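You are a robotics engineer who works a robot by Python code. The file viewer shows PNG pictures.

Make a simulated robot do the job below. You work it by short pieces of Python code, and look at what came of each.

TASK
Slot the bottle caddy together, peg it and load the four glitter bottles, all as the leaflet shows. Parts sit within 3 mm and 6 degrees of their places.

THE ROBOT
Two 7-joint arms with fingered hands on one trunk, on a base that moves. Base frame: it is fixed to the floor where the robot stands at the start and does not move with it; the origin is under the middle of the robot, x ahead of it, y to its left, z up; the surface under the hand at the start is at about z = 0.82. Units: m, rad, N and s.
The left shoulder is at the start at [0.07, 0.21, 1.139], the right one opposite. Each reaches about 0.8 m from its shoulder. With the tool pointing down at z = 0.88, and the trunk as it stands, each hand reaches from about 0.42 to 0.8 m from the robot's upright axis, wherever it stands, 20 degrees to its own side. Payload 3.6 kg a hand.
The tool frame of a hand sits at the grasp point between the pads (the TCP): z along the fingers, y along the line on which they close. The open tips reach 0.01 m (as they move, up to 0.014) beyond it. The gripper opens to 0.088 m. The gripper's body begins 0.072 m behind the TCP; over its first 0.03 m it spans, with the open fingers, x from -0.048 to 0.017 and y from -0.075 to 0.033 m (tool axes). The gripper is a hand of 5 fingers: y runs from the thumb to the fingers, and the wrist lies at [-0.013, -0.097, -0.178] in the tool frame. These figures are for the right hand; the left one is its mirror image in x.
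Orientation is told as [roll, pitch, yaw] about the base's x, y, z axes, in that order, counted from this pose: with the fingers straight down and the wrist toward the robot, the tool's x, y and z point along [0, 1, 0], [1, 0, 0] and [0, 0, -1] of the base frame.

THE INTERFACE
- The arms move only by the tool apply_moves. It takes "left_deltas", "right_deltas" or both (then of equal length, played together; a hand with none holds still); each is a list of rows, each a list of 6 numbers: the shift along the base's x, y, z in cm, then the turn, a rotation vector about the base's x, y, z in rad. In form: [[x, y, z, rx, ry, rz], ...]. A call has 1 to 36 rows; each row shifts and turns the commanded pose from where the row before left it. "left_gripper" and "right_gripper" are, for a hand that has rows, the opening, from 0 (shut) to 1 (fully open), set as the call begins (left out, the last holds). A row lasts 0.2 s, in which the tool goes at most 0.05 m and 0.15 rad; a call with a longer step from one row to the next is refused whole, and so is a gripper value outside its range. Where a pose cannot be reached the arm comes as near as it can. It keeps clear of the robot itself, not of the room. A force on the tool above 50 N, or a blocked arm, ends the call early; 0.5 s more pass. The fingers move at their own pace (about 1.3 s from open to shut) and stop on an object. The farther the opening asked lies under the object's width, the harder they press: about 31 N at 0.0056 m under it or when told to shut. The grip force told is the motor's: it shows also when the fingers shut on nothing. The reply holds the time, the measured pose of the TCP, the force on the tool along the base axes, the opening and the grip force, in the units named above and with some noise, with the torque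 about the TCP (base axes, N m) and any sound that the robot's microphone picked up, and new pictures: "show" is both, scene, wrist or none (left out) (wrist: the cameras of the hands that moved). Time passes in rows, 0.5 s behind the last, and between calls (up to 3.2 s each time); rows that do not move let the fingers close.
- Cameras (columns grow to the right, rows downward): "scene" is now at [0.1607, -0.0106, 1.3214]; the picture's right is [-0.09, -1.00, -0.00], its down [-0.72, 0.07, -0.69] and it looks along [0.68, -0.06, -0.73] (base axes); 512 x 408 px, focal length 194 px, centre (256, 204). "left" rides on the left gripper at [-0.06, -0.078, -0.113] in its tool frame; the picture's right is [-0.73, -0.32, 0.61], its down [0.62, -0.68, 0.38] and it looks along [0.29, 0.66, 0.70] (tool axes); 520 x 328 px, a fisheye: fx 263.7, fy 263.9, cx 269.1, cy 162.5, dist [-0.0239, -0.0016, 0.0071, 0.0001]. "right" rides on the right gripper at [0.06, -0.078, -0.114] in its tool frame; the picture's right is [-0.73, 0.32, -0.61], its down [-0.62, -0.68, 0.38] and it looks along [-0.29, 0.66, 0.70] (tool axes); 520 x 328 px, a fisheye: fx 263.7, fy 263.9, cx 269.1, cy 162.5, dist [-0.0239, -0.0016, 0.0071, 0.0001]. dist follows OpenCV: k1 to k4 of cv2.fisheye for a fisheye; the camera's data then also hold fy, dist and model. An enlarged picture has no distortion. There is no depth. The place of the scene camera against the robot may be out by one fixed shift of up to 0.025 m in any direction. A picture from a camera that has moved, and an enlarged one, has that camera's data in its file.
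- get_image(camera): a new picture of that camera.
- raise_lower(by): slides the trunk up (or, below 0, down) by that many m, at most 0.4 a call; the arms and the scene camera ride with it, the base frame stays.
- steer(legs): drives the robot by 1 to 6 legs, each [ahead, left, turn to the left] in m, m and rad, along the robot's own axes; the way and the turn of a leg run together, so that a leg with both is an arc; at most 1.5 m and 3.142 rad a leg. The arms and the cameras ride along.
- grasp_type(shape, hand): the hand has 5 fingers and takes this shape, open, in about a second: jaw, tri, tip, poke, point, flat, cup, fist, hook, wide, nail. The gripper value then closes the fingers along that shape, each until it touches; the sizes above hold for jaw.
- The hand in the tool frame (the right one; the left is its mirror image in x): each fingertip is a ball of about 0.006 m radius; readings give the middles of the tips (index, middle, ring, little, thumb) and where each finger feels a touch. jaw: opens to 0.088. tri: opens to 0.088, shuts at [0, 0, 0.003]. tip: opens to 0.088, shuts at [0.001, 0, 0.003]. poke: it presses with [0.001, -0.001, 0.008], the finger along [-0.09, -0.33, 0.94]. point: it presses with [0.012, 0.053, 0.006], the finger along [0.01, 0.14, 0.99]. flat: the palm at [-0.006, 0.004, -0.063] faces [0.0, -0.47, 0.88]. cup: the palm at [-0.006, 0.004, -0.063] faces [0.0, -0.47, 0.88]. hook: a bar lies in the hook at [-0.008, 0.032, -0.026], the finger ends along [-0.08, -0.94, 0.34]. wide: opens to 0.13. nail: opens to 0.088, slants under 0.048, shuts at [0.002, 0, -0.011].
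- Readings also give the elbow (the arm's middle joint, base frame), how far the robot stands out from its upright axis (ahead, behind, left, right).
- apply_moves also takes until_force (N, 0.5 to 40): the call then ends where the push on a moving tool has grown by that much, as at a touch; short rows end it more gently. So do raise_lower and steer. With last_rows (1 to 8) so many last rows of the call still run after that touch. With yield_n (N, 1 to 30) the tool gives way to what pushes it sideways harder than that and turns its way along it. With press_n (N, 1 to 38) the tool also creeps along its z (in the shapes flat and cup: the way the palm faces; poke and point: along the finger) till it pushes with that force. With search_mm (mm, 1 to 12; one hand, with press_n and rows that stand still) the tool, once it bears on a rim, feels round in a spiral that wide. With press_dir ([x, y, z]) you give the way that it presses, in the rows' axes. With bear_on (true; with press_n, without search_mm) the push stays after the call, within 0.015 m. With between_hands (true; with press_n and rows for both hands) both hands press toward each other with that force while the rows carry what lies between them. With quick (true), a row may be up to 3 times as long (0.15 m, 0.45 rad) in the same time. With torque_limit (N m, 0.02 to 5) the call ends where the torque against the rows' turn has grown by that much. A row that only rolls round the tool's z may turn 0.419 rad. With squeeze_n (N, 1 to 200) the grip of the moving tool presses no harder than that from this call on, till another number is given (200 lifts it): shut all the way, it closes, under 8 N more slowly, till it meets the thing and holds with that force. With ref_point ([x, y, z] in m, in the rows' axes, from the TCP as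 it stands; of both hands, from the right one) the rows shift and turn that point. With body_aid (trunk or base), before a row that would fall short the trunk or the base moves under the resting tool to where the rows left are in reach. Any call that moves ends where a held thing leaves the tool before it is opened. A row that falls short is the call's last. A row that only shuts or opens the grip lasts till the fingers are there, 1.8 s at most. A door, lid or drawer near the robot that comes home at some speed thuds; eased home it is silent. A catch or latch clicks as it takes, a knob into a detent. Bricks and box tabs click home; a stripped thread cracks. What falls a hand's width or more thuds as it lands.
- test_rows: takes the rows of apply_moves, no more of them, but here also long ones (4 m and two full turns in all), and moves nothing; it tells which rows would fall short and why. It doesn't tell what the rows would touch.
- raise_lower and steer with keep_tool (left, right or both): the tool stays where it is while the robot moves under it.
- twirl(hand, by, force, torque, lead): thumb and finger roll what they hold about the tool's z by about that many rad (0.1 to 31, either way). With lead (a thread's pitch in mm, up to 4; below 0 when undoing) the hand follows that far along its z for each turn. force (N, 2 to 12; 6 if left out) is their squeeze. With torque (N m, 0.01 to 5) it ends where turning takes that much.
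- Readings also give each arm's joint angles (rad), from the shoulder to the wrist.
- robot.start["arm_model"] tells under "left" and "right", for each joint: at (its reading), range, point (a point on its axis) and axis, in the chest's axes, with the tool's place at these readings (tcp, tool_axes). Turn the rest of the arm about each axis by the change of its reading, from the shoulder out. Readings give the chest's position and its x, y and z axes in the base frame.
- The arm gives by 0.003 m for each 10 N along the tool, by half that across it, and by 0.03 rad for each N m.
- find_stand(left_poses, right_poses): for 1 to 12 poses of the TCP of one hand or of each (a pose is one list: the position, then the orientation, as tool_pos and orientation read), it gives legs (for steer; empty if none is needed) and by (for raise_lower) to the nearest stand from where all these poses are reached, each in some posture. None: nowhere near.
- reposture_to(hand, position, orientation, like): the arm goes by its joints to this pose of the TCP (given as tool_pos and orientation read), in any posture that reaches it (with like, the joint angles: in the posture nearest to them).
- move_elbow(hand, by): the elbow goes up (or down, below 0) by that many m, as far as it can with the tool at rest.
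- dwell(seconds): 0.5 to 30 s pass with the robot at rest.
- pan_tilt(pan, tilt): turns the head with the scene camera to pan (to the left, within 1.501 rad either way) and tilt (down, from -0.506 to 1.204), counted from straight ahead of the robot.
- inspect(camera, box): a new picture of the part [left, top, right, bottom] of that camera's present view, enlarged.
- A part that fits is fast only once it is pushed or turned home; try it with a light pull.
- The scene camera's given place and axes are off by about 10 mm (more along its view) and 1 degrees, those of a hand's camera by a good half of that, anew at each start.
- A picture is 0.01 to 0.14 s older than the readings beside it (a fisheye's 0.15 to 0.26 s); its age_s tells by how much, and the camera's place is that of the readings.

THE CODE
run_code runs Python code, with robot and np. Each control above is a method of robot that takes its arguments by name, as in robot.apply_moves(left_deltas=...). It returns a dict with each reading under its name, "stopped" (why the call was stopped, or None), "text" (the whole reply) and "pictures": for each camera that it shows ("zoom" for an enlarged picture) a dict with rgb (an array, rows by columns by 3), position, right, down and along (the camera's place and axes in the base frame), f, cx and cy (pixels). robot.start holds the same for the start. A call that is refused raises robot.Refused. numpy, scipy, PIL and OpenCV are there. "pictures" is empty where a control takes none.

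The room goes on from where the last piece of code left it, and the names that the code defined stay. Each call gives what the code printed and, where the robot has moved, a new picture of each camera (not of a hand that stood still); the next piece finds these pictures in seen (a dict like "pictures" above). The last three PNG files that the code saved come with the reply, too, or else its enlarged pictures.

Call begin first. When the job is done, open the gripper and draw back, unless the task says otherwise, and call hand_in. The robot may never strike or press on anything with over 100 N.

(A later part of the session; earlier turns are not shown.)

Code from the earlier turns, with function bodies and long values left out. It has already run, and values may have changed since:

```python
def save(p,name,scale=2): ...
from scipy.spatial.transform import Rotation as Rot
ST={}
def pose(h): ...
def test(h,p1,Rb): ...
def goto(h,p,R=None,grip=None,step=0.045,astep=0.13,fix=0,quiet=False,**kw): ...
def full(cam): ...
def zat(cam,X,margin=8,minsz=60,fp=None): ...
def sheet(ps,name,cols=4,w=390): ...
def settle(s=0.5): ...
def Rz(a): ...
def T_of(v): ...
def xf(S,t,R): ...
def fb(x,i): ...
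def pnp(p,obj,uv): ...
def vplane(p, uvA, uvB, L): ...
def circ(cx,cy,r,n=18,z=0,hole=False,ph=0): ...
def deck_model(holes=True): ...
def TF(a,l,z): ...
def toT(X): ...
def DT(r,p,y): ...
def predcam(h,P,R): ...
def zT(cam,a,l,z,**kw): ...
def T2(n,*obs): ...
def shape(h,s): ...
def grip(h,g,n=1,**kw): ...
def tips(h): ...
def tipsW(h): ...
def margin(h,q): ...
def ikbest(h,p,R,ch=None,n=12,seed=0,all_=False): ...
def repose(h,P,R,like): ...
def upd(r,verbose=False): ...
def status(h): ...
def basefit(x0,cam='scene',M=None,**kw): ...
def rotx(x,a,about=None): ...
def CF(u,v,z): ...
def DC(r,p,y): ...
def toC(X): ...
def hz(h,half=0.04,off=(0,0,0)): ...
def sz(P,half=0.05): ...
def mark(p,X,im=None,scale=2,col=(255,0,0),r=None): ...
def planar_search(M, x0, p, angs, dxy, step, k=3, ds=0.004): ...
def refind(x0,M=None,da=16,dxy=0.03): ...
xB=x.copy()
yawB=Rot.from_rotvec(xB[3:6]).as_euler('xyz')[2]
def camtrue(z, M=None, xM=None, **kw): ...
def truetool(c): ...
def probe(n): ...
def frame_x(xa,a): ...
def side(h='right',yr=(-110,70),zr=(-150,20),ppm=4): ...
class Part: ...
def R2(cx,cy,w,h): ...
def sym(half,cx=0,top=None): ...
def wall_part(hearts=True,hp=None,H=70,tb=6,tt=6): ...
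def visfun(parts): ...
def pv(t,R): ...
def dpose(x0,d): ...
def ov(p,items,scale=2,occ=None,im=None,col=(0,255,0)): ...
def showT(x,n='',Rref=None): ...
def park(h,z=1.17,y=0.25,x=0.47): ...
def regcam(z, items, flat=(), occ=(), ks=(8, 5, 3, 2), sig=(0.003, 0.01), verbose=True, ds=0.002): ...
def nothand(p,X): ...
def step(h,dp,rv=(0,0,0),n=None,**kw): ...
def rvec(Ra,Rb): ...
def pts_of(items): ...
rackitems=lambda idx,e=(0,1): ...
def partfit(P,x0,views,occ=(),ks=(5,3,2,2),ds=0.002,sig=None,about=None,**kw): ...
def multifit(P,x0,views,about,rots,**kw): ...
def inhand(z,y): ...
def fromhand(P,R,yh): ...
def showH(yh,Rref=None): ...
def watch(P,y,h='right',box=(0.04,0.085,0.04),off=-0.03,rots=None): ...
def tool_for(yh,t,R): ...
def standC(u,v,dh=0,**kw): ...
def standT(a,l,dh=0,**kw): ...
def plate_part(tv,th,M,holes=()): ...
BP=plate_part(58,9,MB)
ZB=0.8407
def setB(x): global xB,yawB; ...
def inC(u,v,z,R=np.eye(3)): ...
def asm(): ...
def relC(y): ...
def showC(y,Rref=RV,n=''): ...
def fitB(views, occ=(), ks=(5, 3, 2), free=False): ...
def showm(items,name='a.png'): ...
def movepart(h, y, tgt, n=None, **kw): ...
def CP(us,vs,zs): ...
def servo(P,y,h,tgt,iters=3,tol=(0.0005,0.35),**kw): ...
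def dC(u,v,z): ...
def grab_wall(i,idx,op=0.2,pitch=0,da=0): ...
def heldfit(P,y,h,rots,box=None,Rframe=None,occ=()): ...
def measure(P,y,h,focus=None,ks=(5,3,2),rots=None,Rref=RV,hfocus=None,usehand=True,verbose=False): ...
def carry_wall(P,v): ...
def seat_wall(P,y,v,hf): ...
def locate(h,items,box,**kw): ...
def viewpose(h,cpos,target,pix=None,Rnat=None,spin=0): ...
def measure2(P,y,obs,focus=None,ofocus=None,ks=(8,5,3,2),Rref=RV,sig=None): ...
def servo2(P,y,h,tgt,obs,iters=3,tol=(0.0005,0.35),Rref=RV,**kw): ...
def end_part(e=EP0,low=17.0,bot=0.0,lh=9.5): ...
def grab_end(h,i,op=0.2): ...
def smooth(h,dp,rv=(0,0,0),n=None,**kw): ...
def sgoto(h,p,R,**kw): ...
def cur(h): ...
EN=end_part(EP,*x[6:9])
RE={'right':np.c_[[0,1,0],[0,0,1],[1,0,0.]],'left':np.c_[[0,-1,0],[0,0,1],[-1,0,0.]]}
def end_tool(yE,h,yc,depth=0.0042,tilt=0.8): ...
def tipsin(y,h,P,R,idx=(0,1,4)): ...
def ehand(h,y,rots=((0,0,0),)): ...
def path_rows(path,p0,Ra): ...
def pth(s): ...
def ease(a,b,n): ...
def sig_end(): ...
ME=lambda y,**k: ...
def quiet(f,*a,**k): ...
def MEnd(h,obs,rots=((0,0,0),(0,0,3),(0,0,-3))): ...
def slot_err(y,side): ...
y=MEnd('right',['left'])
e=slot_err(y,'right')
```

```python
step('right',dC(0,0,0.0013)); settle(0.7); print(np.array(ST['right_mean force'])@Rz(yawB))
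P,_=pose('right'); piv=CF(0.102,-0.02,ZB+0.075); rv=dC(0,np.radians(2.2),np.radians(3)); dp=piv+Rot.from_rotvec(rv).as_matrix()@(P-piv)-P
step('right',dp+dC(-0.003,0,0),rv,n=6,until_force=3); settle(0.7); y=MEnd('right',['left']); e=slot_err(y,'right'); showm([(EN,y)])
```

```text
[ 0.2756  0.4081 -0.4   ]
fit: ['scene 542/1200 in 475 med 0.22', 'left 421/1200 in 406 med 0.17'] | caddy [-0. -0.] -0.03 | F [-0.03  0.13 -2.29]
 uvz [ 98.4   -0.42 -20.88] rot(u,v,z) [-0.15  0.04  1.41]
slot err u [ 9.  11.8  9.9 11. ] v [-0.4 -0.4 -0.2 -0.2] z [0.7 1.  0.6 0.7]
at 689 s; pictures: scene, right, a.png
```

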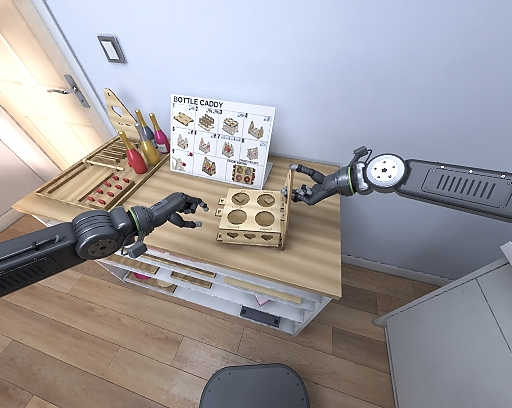

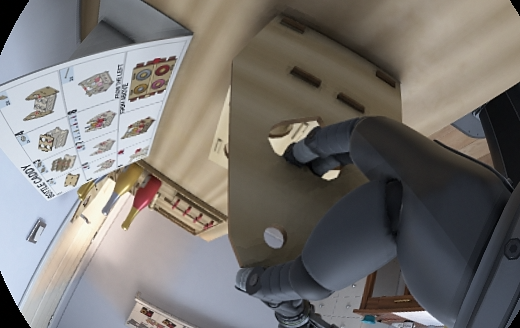

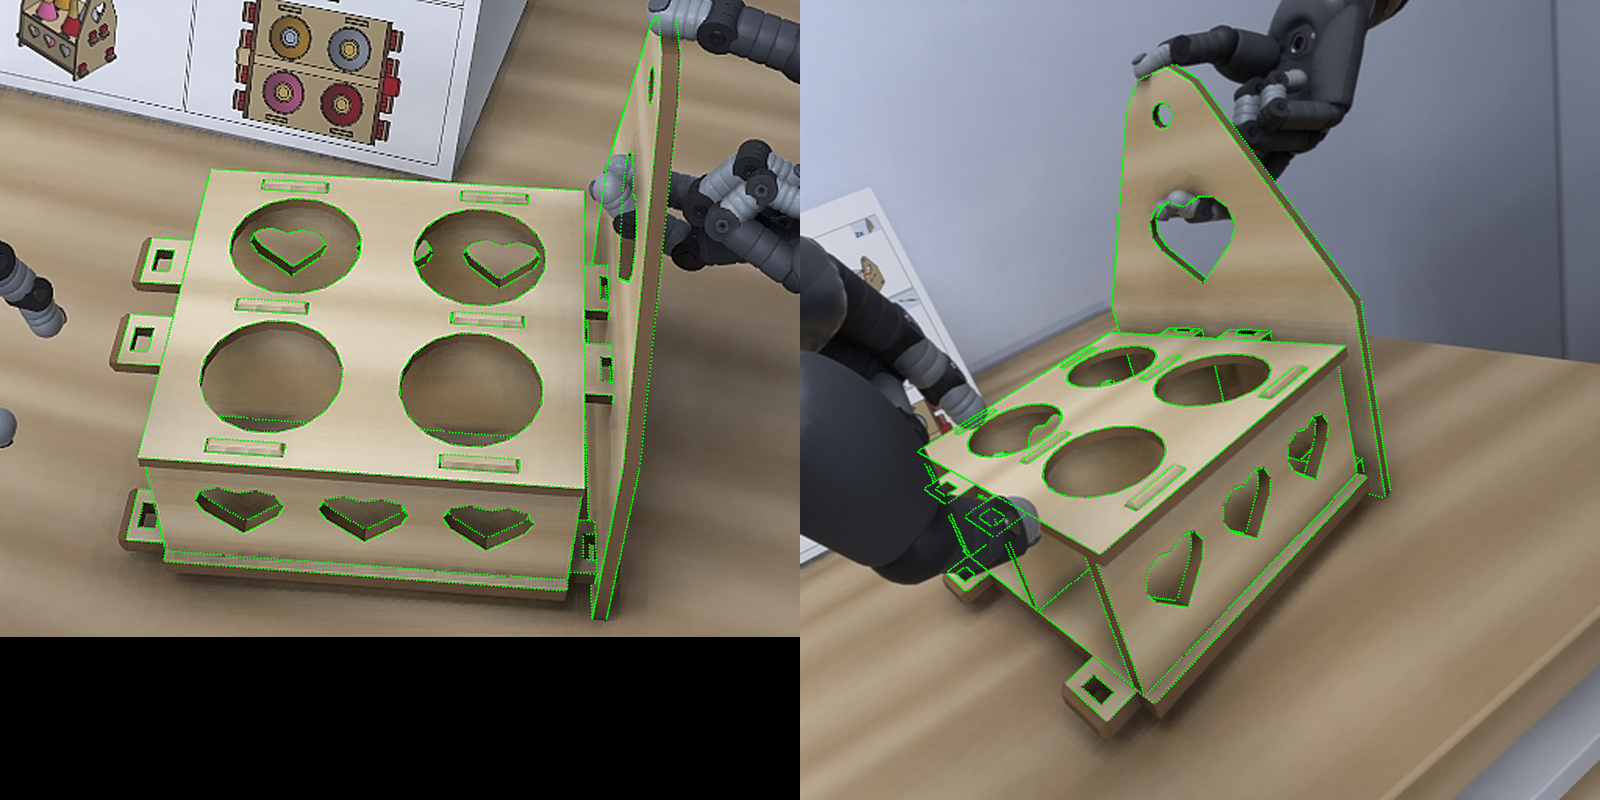

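```python
step('right',dC(-0.006,0,-0.0006),n=6,until_force=3); settle(0.5); print(np.array(ST['right_mean force'])@Rz(yawB))
step('right',dC(-0.0055,0,0),n=6,until_force=3); settle(0.7); y=MEnd('right',['left']); e=slot_err(y,'right'); showm([(EN,y)])
```

```text
[ 0.1909 -0.1165 -0.78  ]
fit: ['scene 427/1200 in 382 med 0.24', 'left 478/1200 in 443 med 0.20'] | caddy [-0.1 -0. ] 0.01 | F [ 0.26  0.2  -0.42]
 uvz [ 88.82  -0.78 -21.01] rot(u,v,z) [-0.16 -0.51 -0.04]
slot err u [ 0.7  0.6 -0.  -0. ] v [-0.7 -0.7 -0.5 -0.5] z [0.6 0.9 0.5 0.6]
at 693 s; pictures: scene, right, a.png
```

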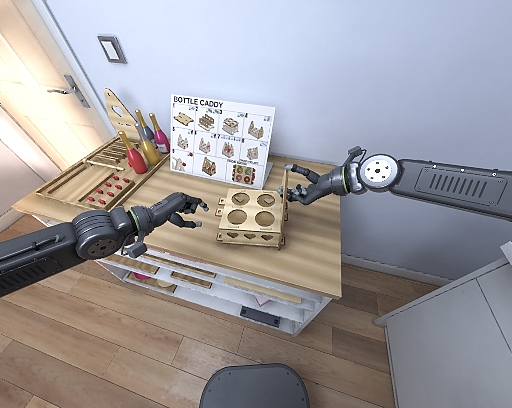

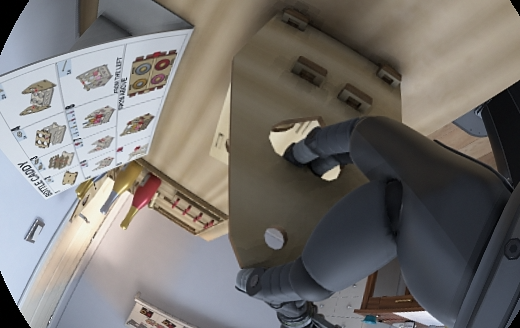

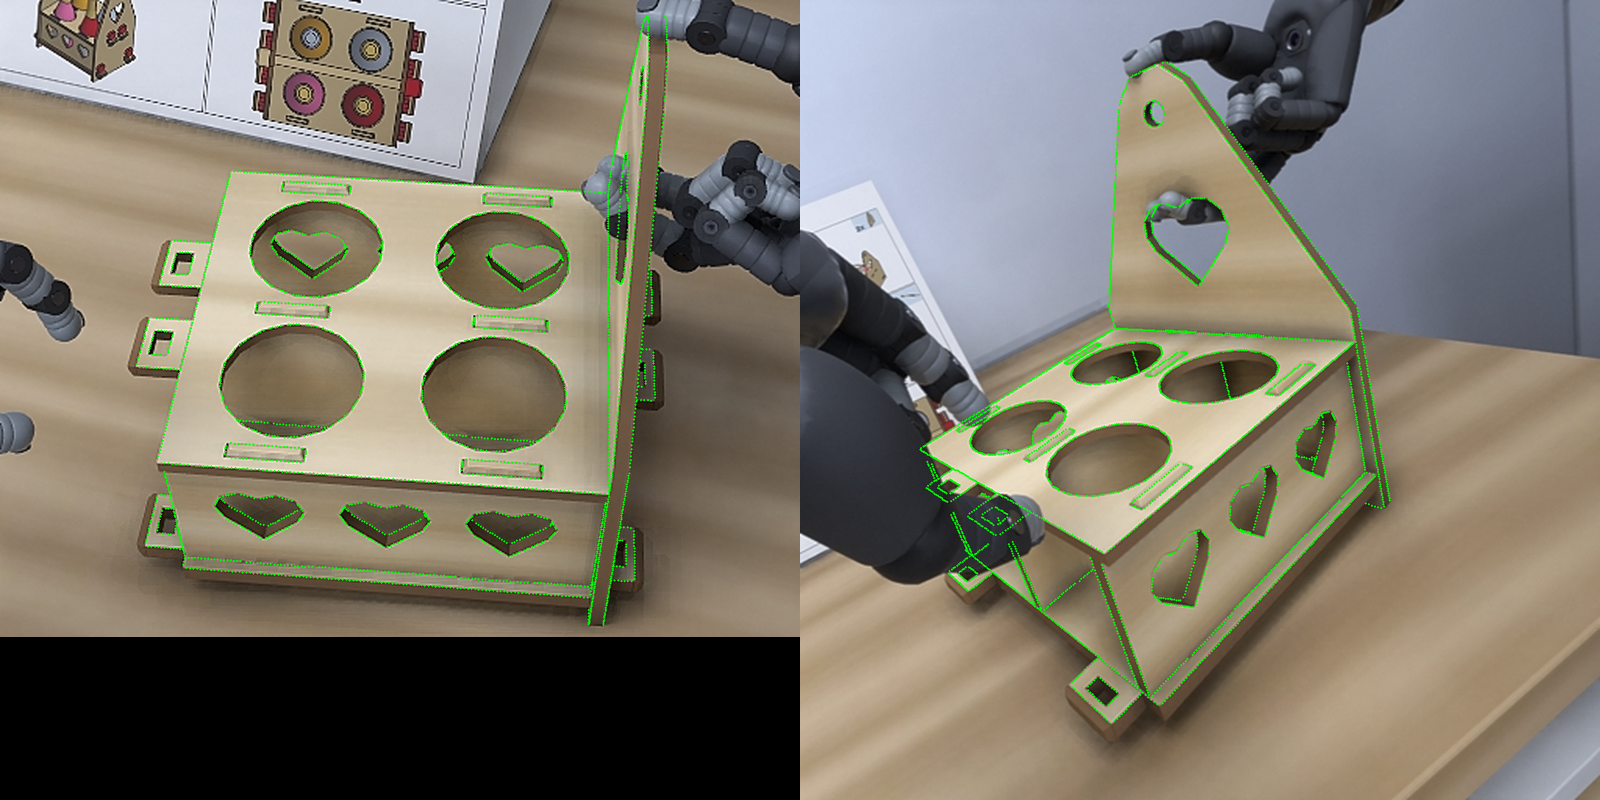

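```python
grip('right',0.97); settle(0.6); status('right')
P,R=pose('right'); step('right',-R[:,2]*0.035,n=10,until_force=3); step('right',dC(0.05,-0.02,0.03)); settle(0.7)
y=measure2(EN,y,['left'],Rref=RE['right'],ks=(4,3,2)); e=slot_err(y,'right'); showm([(EN,y)])
```

```text
right pos [ 0.73   -0.5949  1.0397] ori [-152.6   83.6  120.9] F [0.26, -0.01, -1.75] T [0.03, -0.03, -0.03] gap 0.0817 grip 0.2 touch [[0.0055, 0.0402, -0.0088], None, None, None, None]
fit: ['scene 1761/3755 in 1626 med 0.25']
caddy moved [-0.34 -0.77] mm -0.43 deg
fit: ['left 1581/3757 in 1424 med 0.20']
fit: ['scene 363/1200 in 161 med 0.81', 'left 390/1200 in 192 med 0.73']
 uvz [ 90.2   -1.82 -21.32] rot(u,v,z) [-0.01 -0.84 -1.92]
slot err u [3.9 0.  1.5 0.1] v [-1.8 -1.8 -1.8 -1.8] z [0.4 0.4 0.2 0.2]
at 700 s; pictures: scene, right, a.png
```

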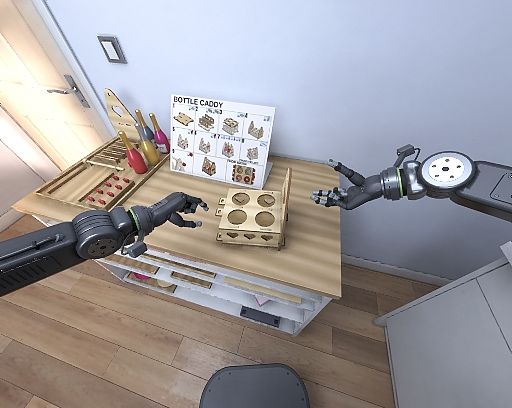

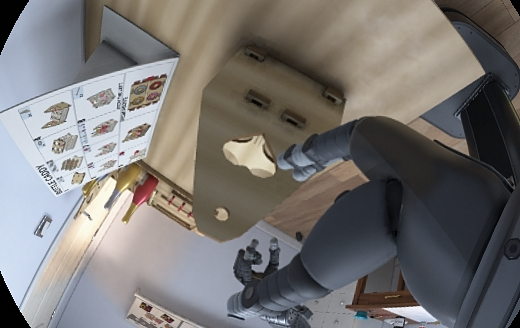

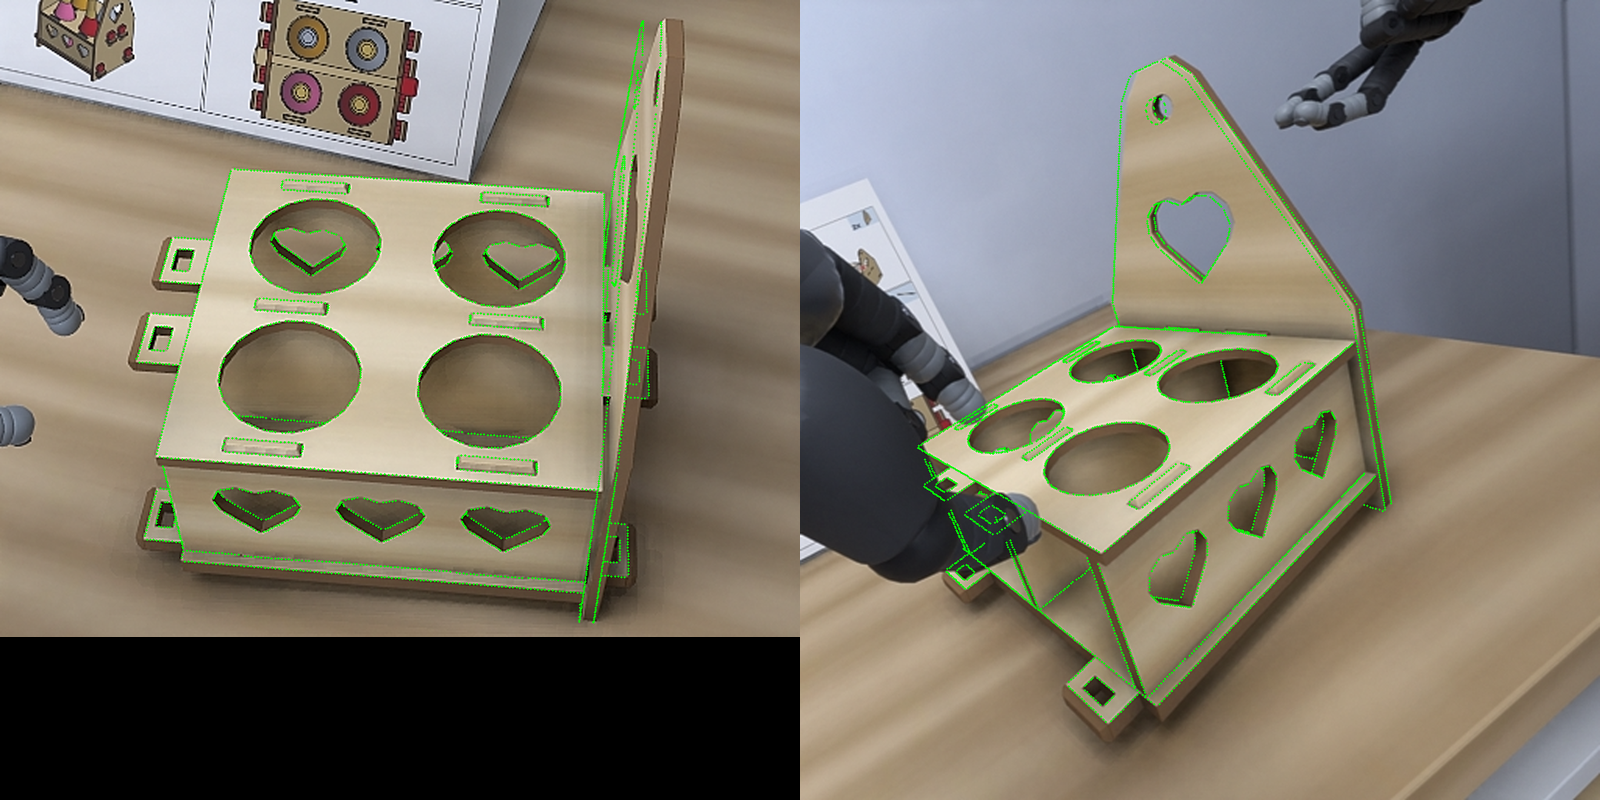

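```python
step('right',dC(0.03,0,0.0)); shape('right','poke')
Rp=DC(58,0,0); tipoff=np.array([0.001,-0.002,0.0105])
def poke_at(u,v,z,R): return CF(u,v,ZB+z)-R@tipoff
print(test('right',poke_at(0.17,0,0.10,Rp),Rp)['text'][:150])
goto('right',poke_at(0.17,0,0.10,Rp),Rp); goto('right',poke_at(0.125,0,0.036,Rp),Rp); settle(0.6)
yR=inC(0.0895,0,-0.0211,RE['right'])
pts=np.r_[pts_of([(BP,xB)]),CP((0.09,),(-0.08,0.08),(0.1,))]
zh=zat('right',CP((0.09,0.11),(-0.085,0.085),(-0.02,0.12)),margin=2); c=regcam(zh,asm(),occ=[(EN,yR)]); P,R=truetool(c); print(toC(P+R@tipoff)-[0,0,ZB])
yR=multifit(EN,yR,[c,measure.v[1]],CF(0.088,0,ZB),[(0,0,0),dC(0,1.5,0),dC(0,3,0)],occ=asm()); showC(yR,RE['right']); slot_err(yR,'right')
save(ov(c,asm()+[(EN,yR)]),'a.png',1)
```

```text
every row is in reach
right fingertips at the last pose, as now bent (base frame): [[0.769, -0.678, 0.944], [0.773, -0.716, 0.958], [0.775, -0.729, 0.
right at [ 0.7644 -0.6849  0.946 ] [58.3 -0.2 20.4] err mm [ 0.9 -0.7  0.6] deg 0.45 F [-0.1, -0.4, 0.7] q [1.112, 1.187, -1.618, 1.815, 1.487, -0.019, 0.991]
right at [ 0.7461 -0.6414  0.882 ] [58.  -0.1 20.5] err mm [-1.5  0.7  0.6] deg 0.2 F [0.4, 0.1, -0.2] q [0.668, 0.969, -1.185, 1.684, 1.026, -0.117, 1.222]
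fit: ['right 347/3756 in 258 med 0.26']
[0.1265 0.0022 0.036 ]
fit: ['right 457/1200 in 419 med 0.14', 'left 510/1200 in 492 med 0.18']
 uvz [ 89.82  -0.14 -20.99] rot(u,v,z) [-0.03  1.06 -0.07]
slot err u [2.2 2.1 3.6 3.5] v [-0.1 -0.1 -0.1 -0.1] z [0.7 0.8 0.5 0.6]
at 708 s; pictures: scene, right, a.png
```

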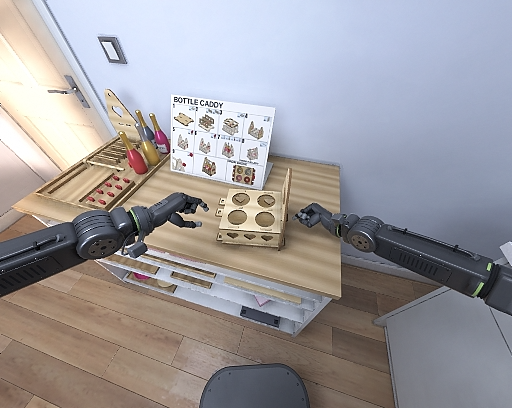

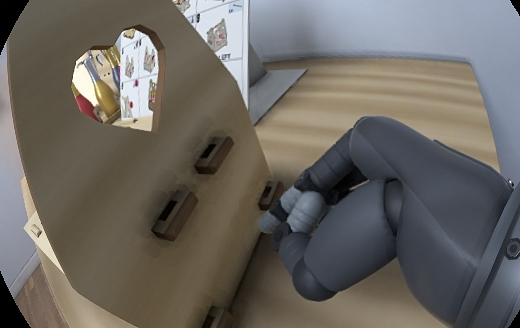

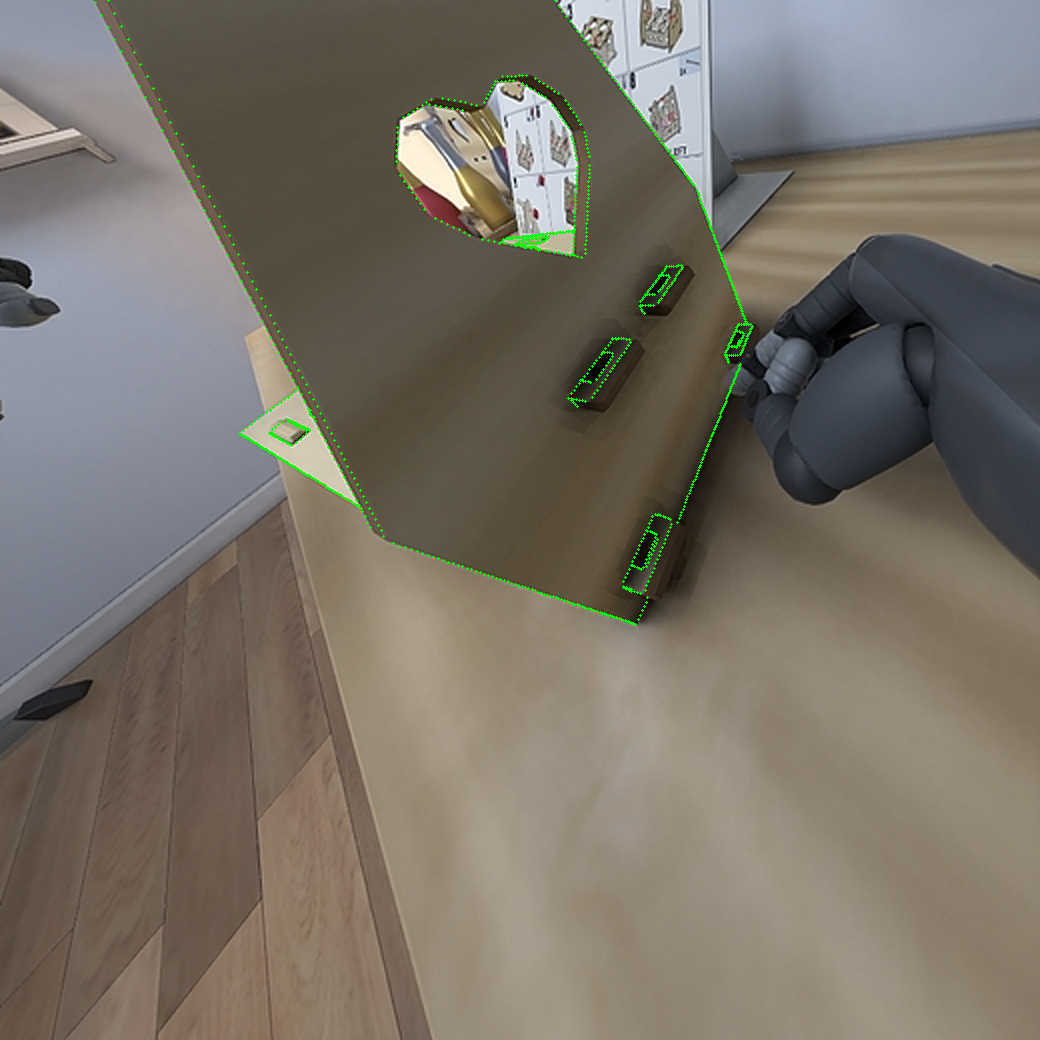

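```python
import inspect as _i
print([k for k in vars(EN)], ST.keys())
s=full('scene'); l=full('left'); r_=full('right'); sheet([s,l,r_],'a.png',2,800)
```

```text
['outer', 'holes', 'z0', 'z1', 'S', '_m', 'lo', 'res'] dict_keys(['stopped', 'time', 'left_tool_pos', 'left_orientation', 'left_force', 'left_mean force', 'left_wrist_torque', 'left_finger_gap', 'left_gripper_force', 'left_shape', 'left_fingertips', 'left_joint angles', 'left_elbow', 'right_tool_pos', 'right_orientation', 'right_force', 'right_mean force', 'right_wrist_torque', 'right_finger_gap', 'right_gripper_force', 'right_shape', 'right_fingertips', 'right_joint angles', 'right_elbow', 'trunk travel left (down, up)', 'robot x, y, heading', 'stands out', 'chest position', 'chest axes', 'head pan, tilt', 'text', "left joints allow a turn about the tool's z of", "right joints allow a turn about the tool's z of", 'left hand out of reach, approached as far as the arm can', 'right hand out of reach, approached as far as the arm can', 'right_touch', 'stopped in row 7 (right hand)', 'left_touch', 'stopped in row 6 (right hand)', 'stopped in row 4 (right hand)', 'stopped in row 13 (right hand)'])
at 708 s; pictures: a.png
```

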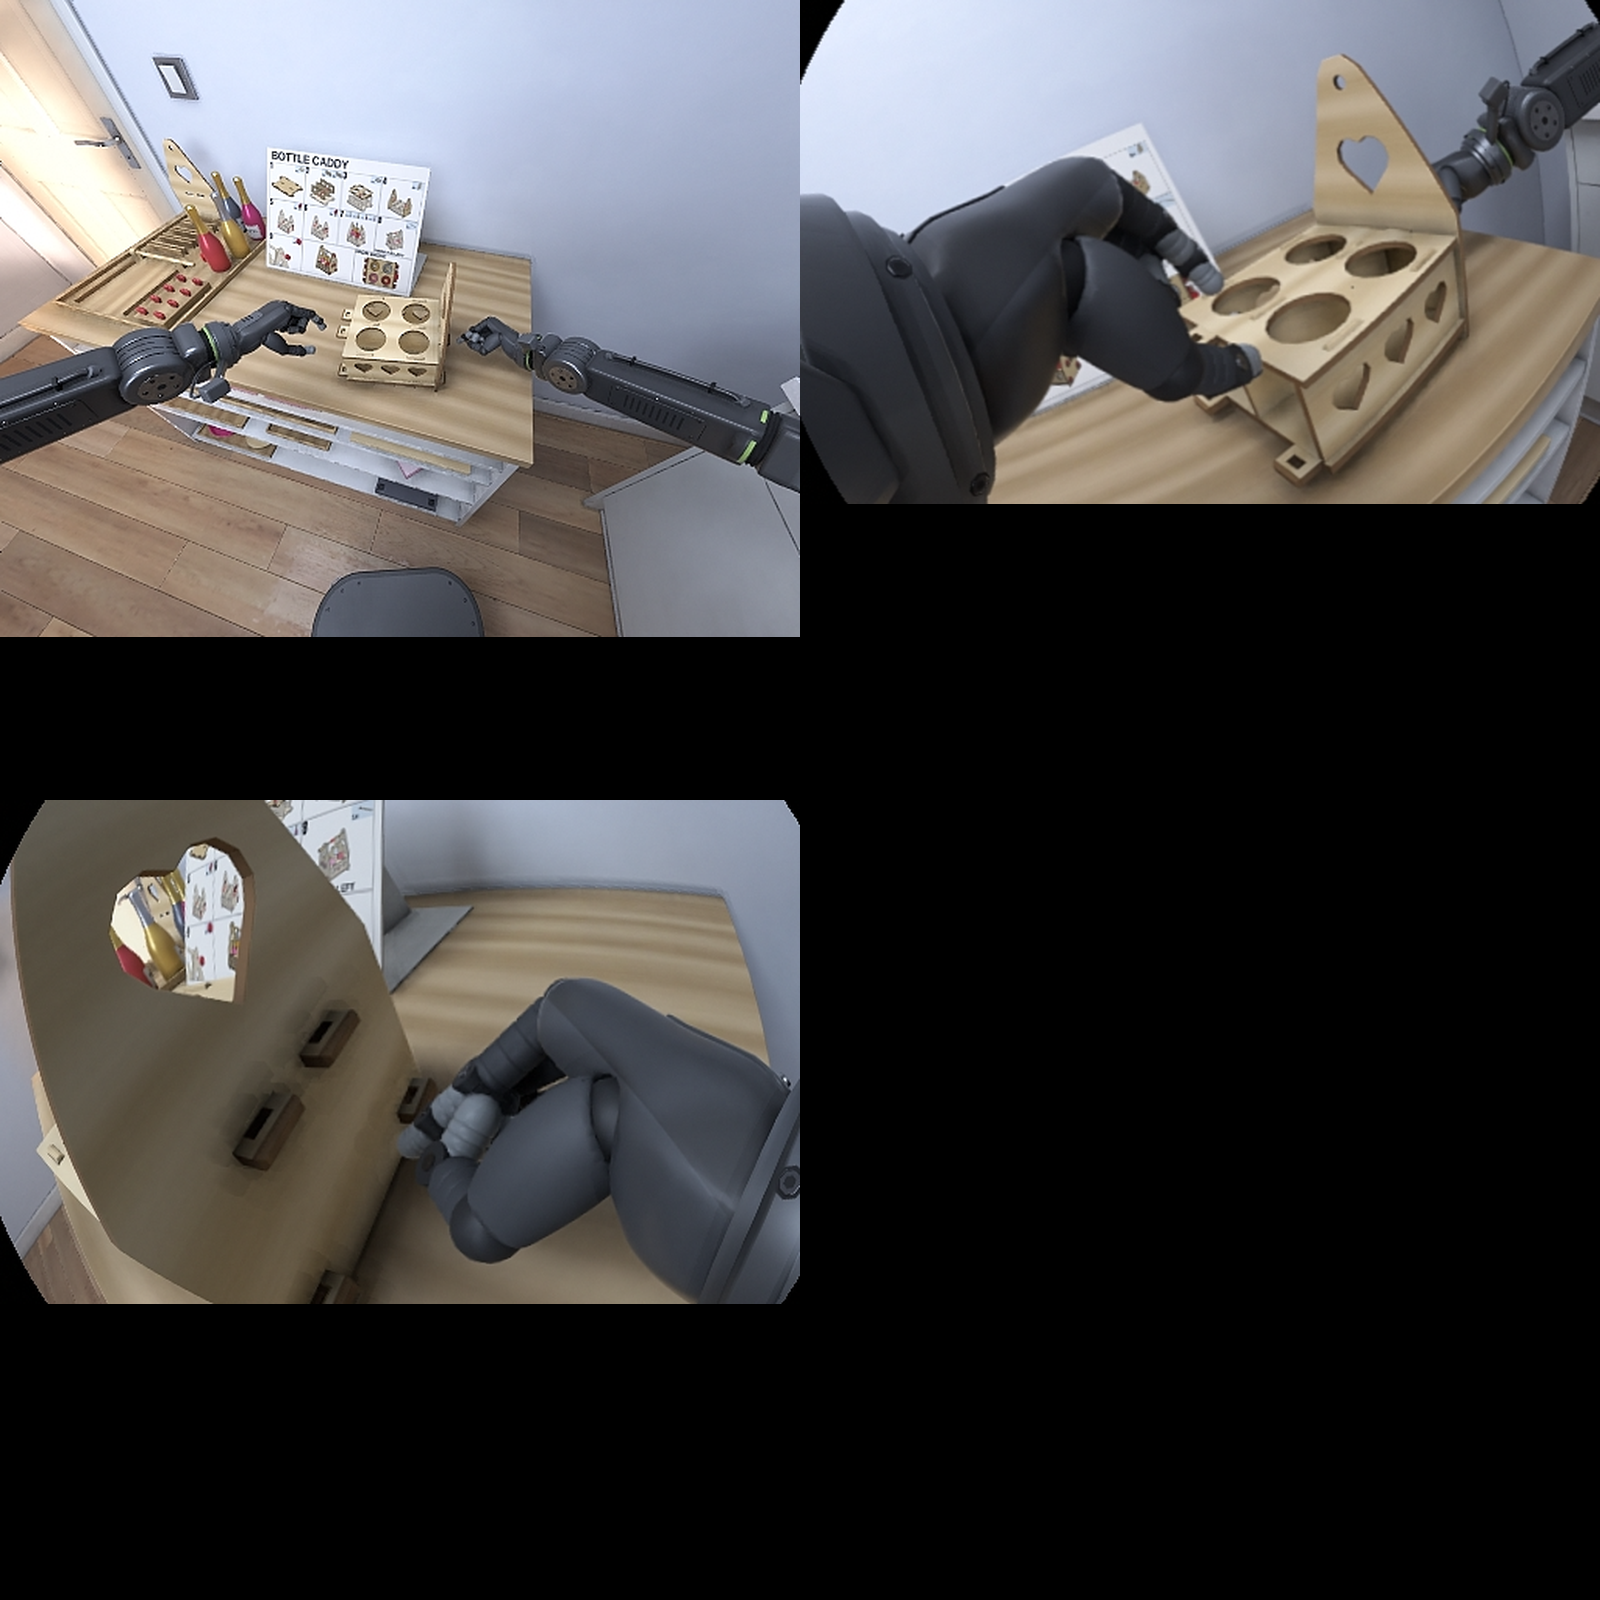

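```python
def tipC(h='right'): 
    P,R=pose(h); return np.round((toC(P+R@tipoff)-[0,0,ZB])*1e3,1)
print(tipC())
r=step('right',dC(-0.027,0,0),n=6,until_force=3); print(r['stopped'],tipC(),np.array(ST['right_force'])@Rz(yawB))
r=step('right',dC(-0.0085,0,0),n=12,until_force=3); print(r['stopped'],tipC(),np.array(ST['right_force'])@Rz(yawB))
settle(0.8); print(tipC(),np.array(ST['right_mean force'])@Rz(yawB))
yR=quiet(measure2,EN,inC(0.089,0,-0.0211,RE['right']),['left','right'],Rref=RE['right'],ks=(5,3,2)); slot_err(yR,'right'); showm([(EN,yR)])
```

```text
[124.   -1.1  36.8]
None [96.7 -0.3 36.4] [ 0.023  -0.2224  0.1   ]
None [88.1 -1.2 35.4] [ 2.4097 -0.6954  1.3   ]
[87.9 -1.  35.2] [1.5351 0.3293 0.45  ]
caddy moved [-1.25  3.77] mm 0.34 deg
 uvz [ 93.78  -0.96 -20.05] rot(u,v,z) [-0.31 -0.25  0.03]
slot err u [5.7 5.7 5.3 5.4] v [-0.9 -0.9 -0.4 -0.4] z [1.4 2.  1.4 1.6]
at 713 s; pictures: scene, right, a.png
```

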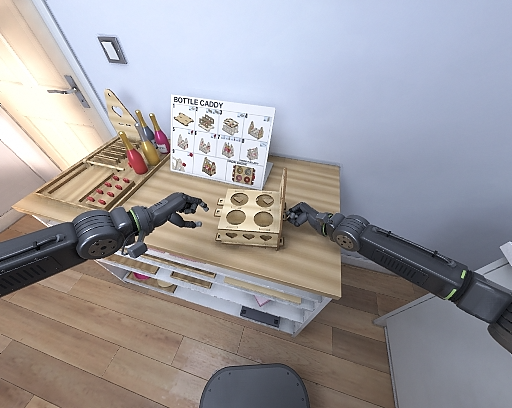

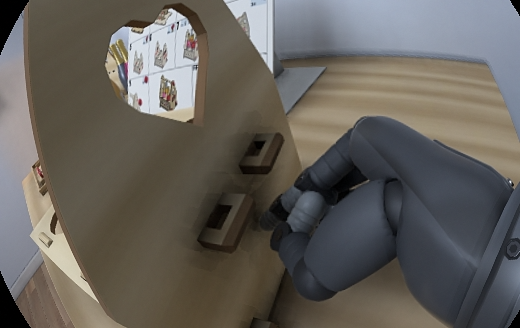

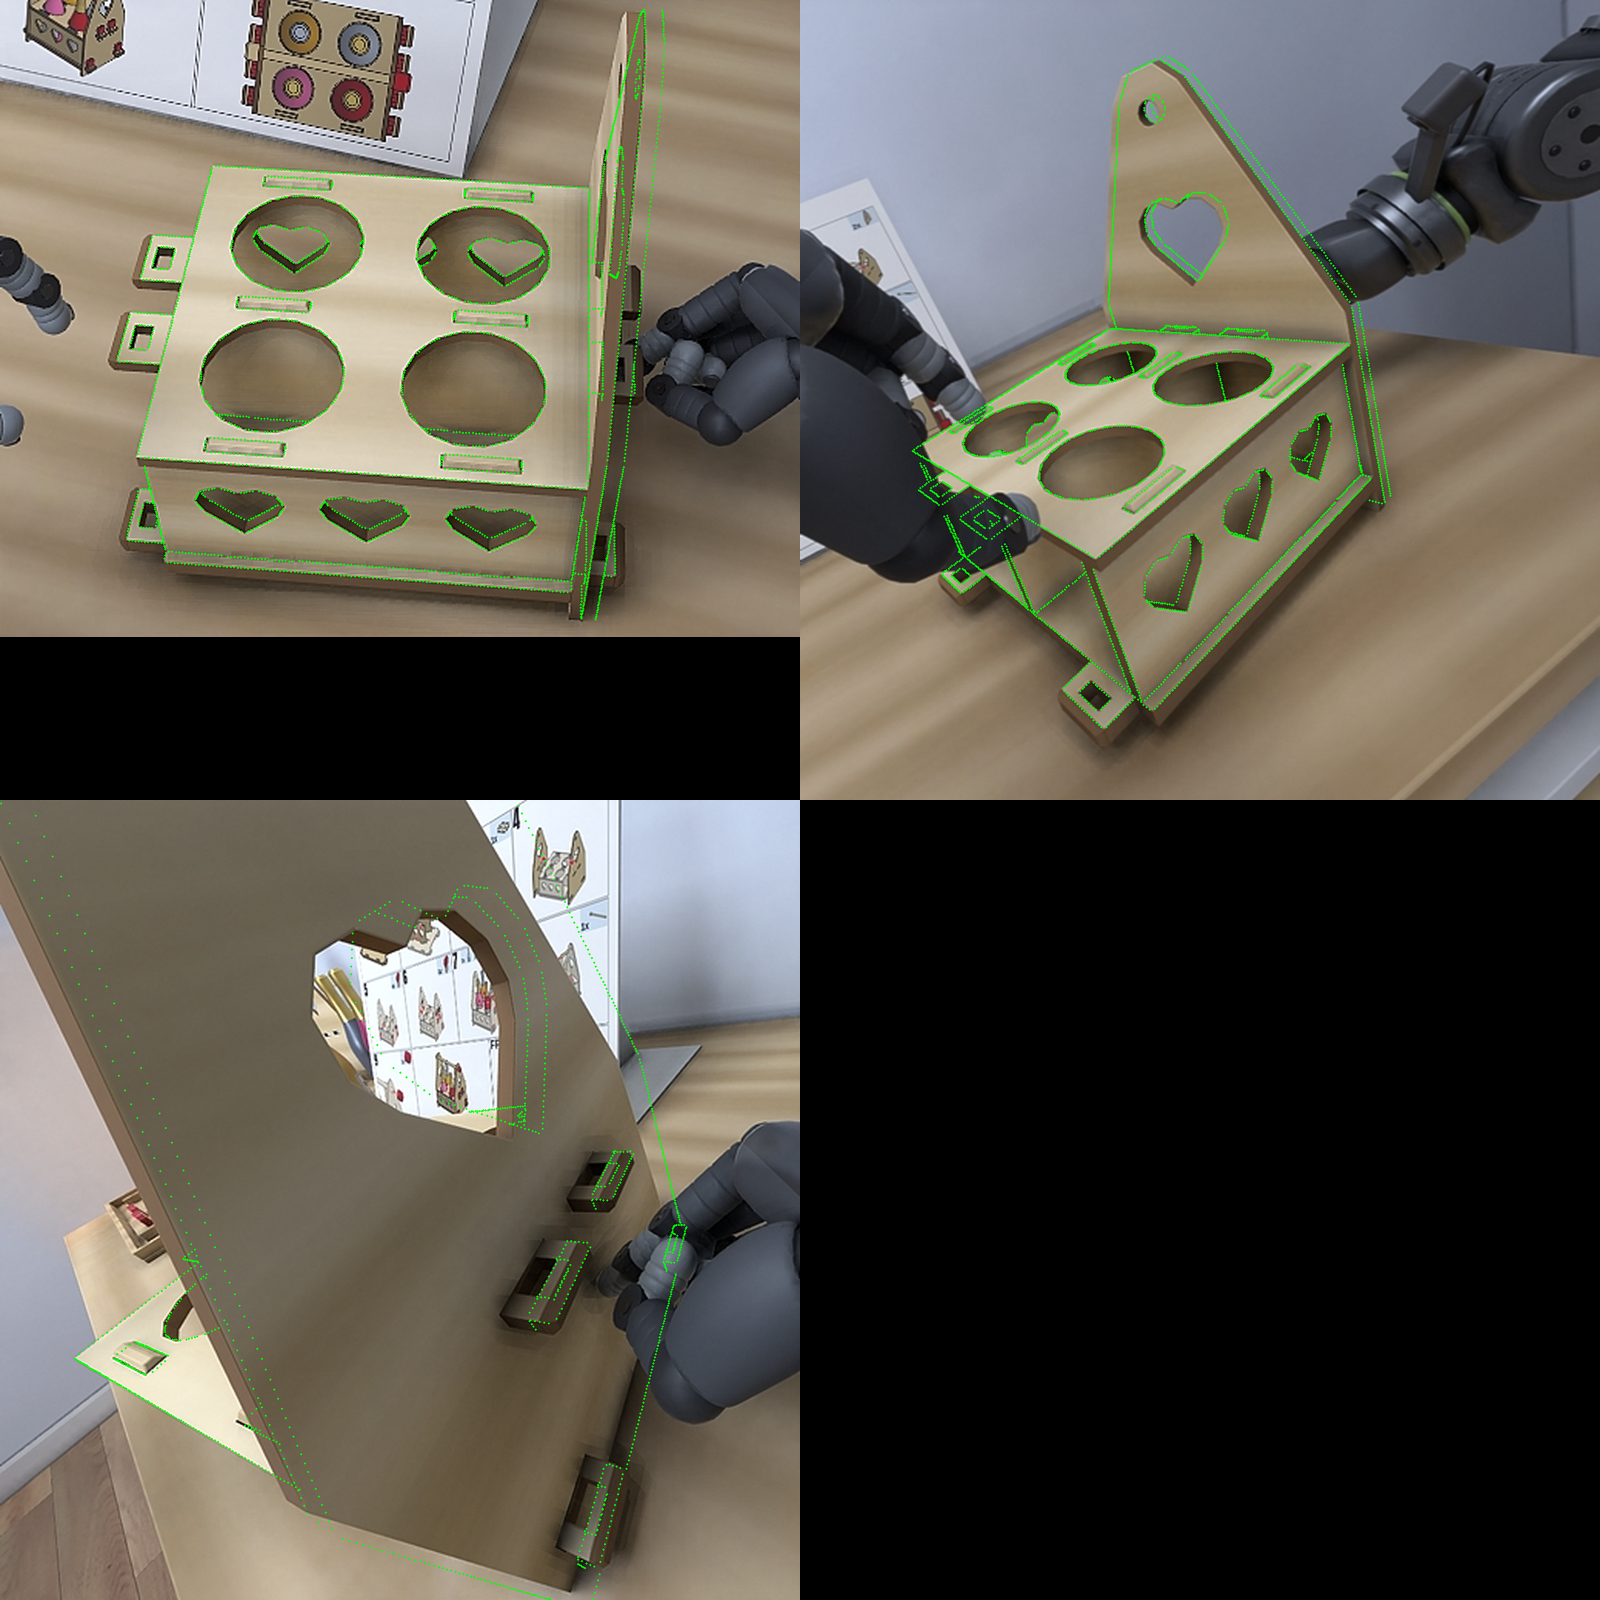

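```python
step('right',dC(0.03,0,0.0),n=4); settle(0.8)
yR=quiet(measure2,EN,inC(0.088,0,-0.0211,RE['right']),['left','right'],Rref=RE['right'],ks=(4,3,2)); slot_err(yR,'right'); showm([(EN,yR)])
```

```text
caddy moved [-0.04 -0.  ] mm -0.02 deg
 uvz [ 88.64  -0.13 -21.09] rot(u,v,z) [ 0.03  0.03 -0.02]
slot err u [0.7 0.6 0.7 0.7] v [-0.1 -0.1 -0.2 -0.2] z [0.7 0.6 0.5 0.4]
at 715 s; pictures: scene, right, a.png
```

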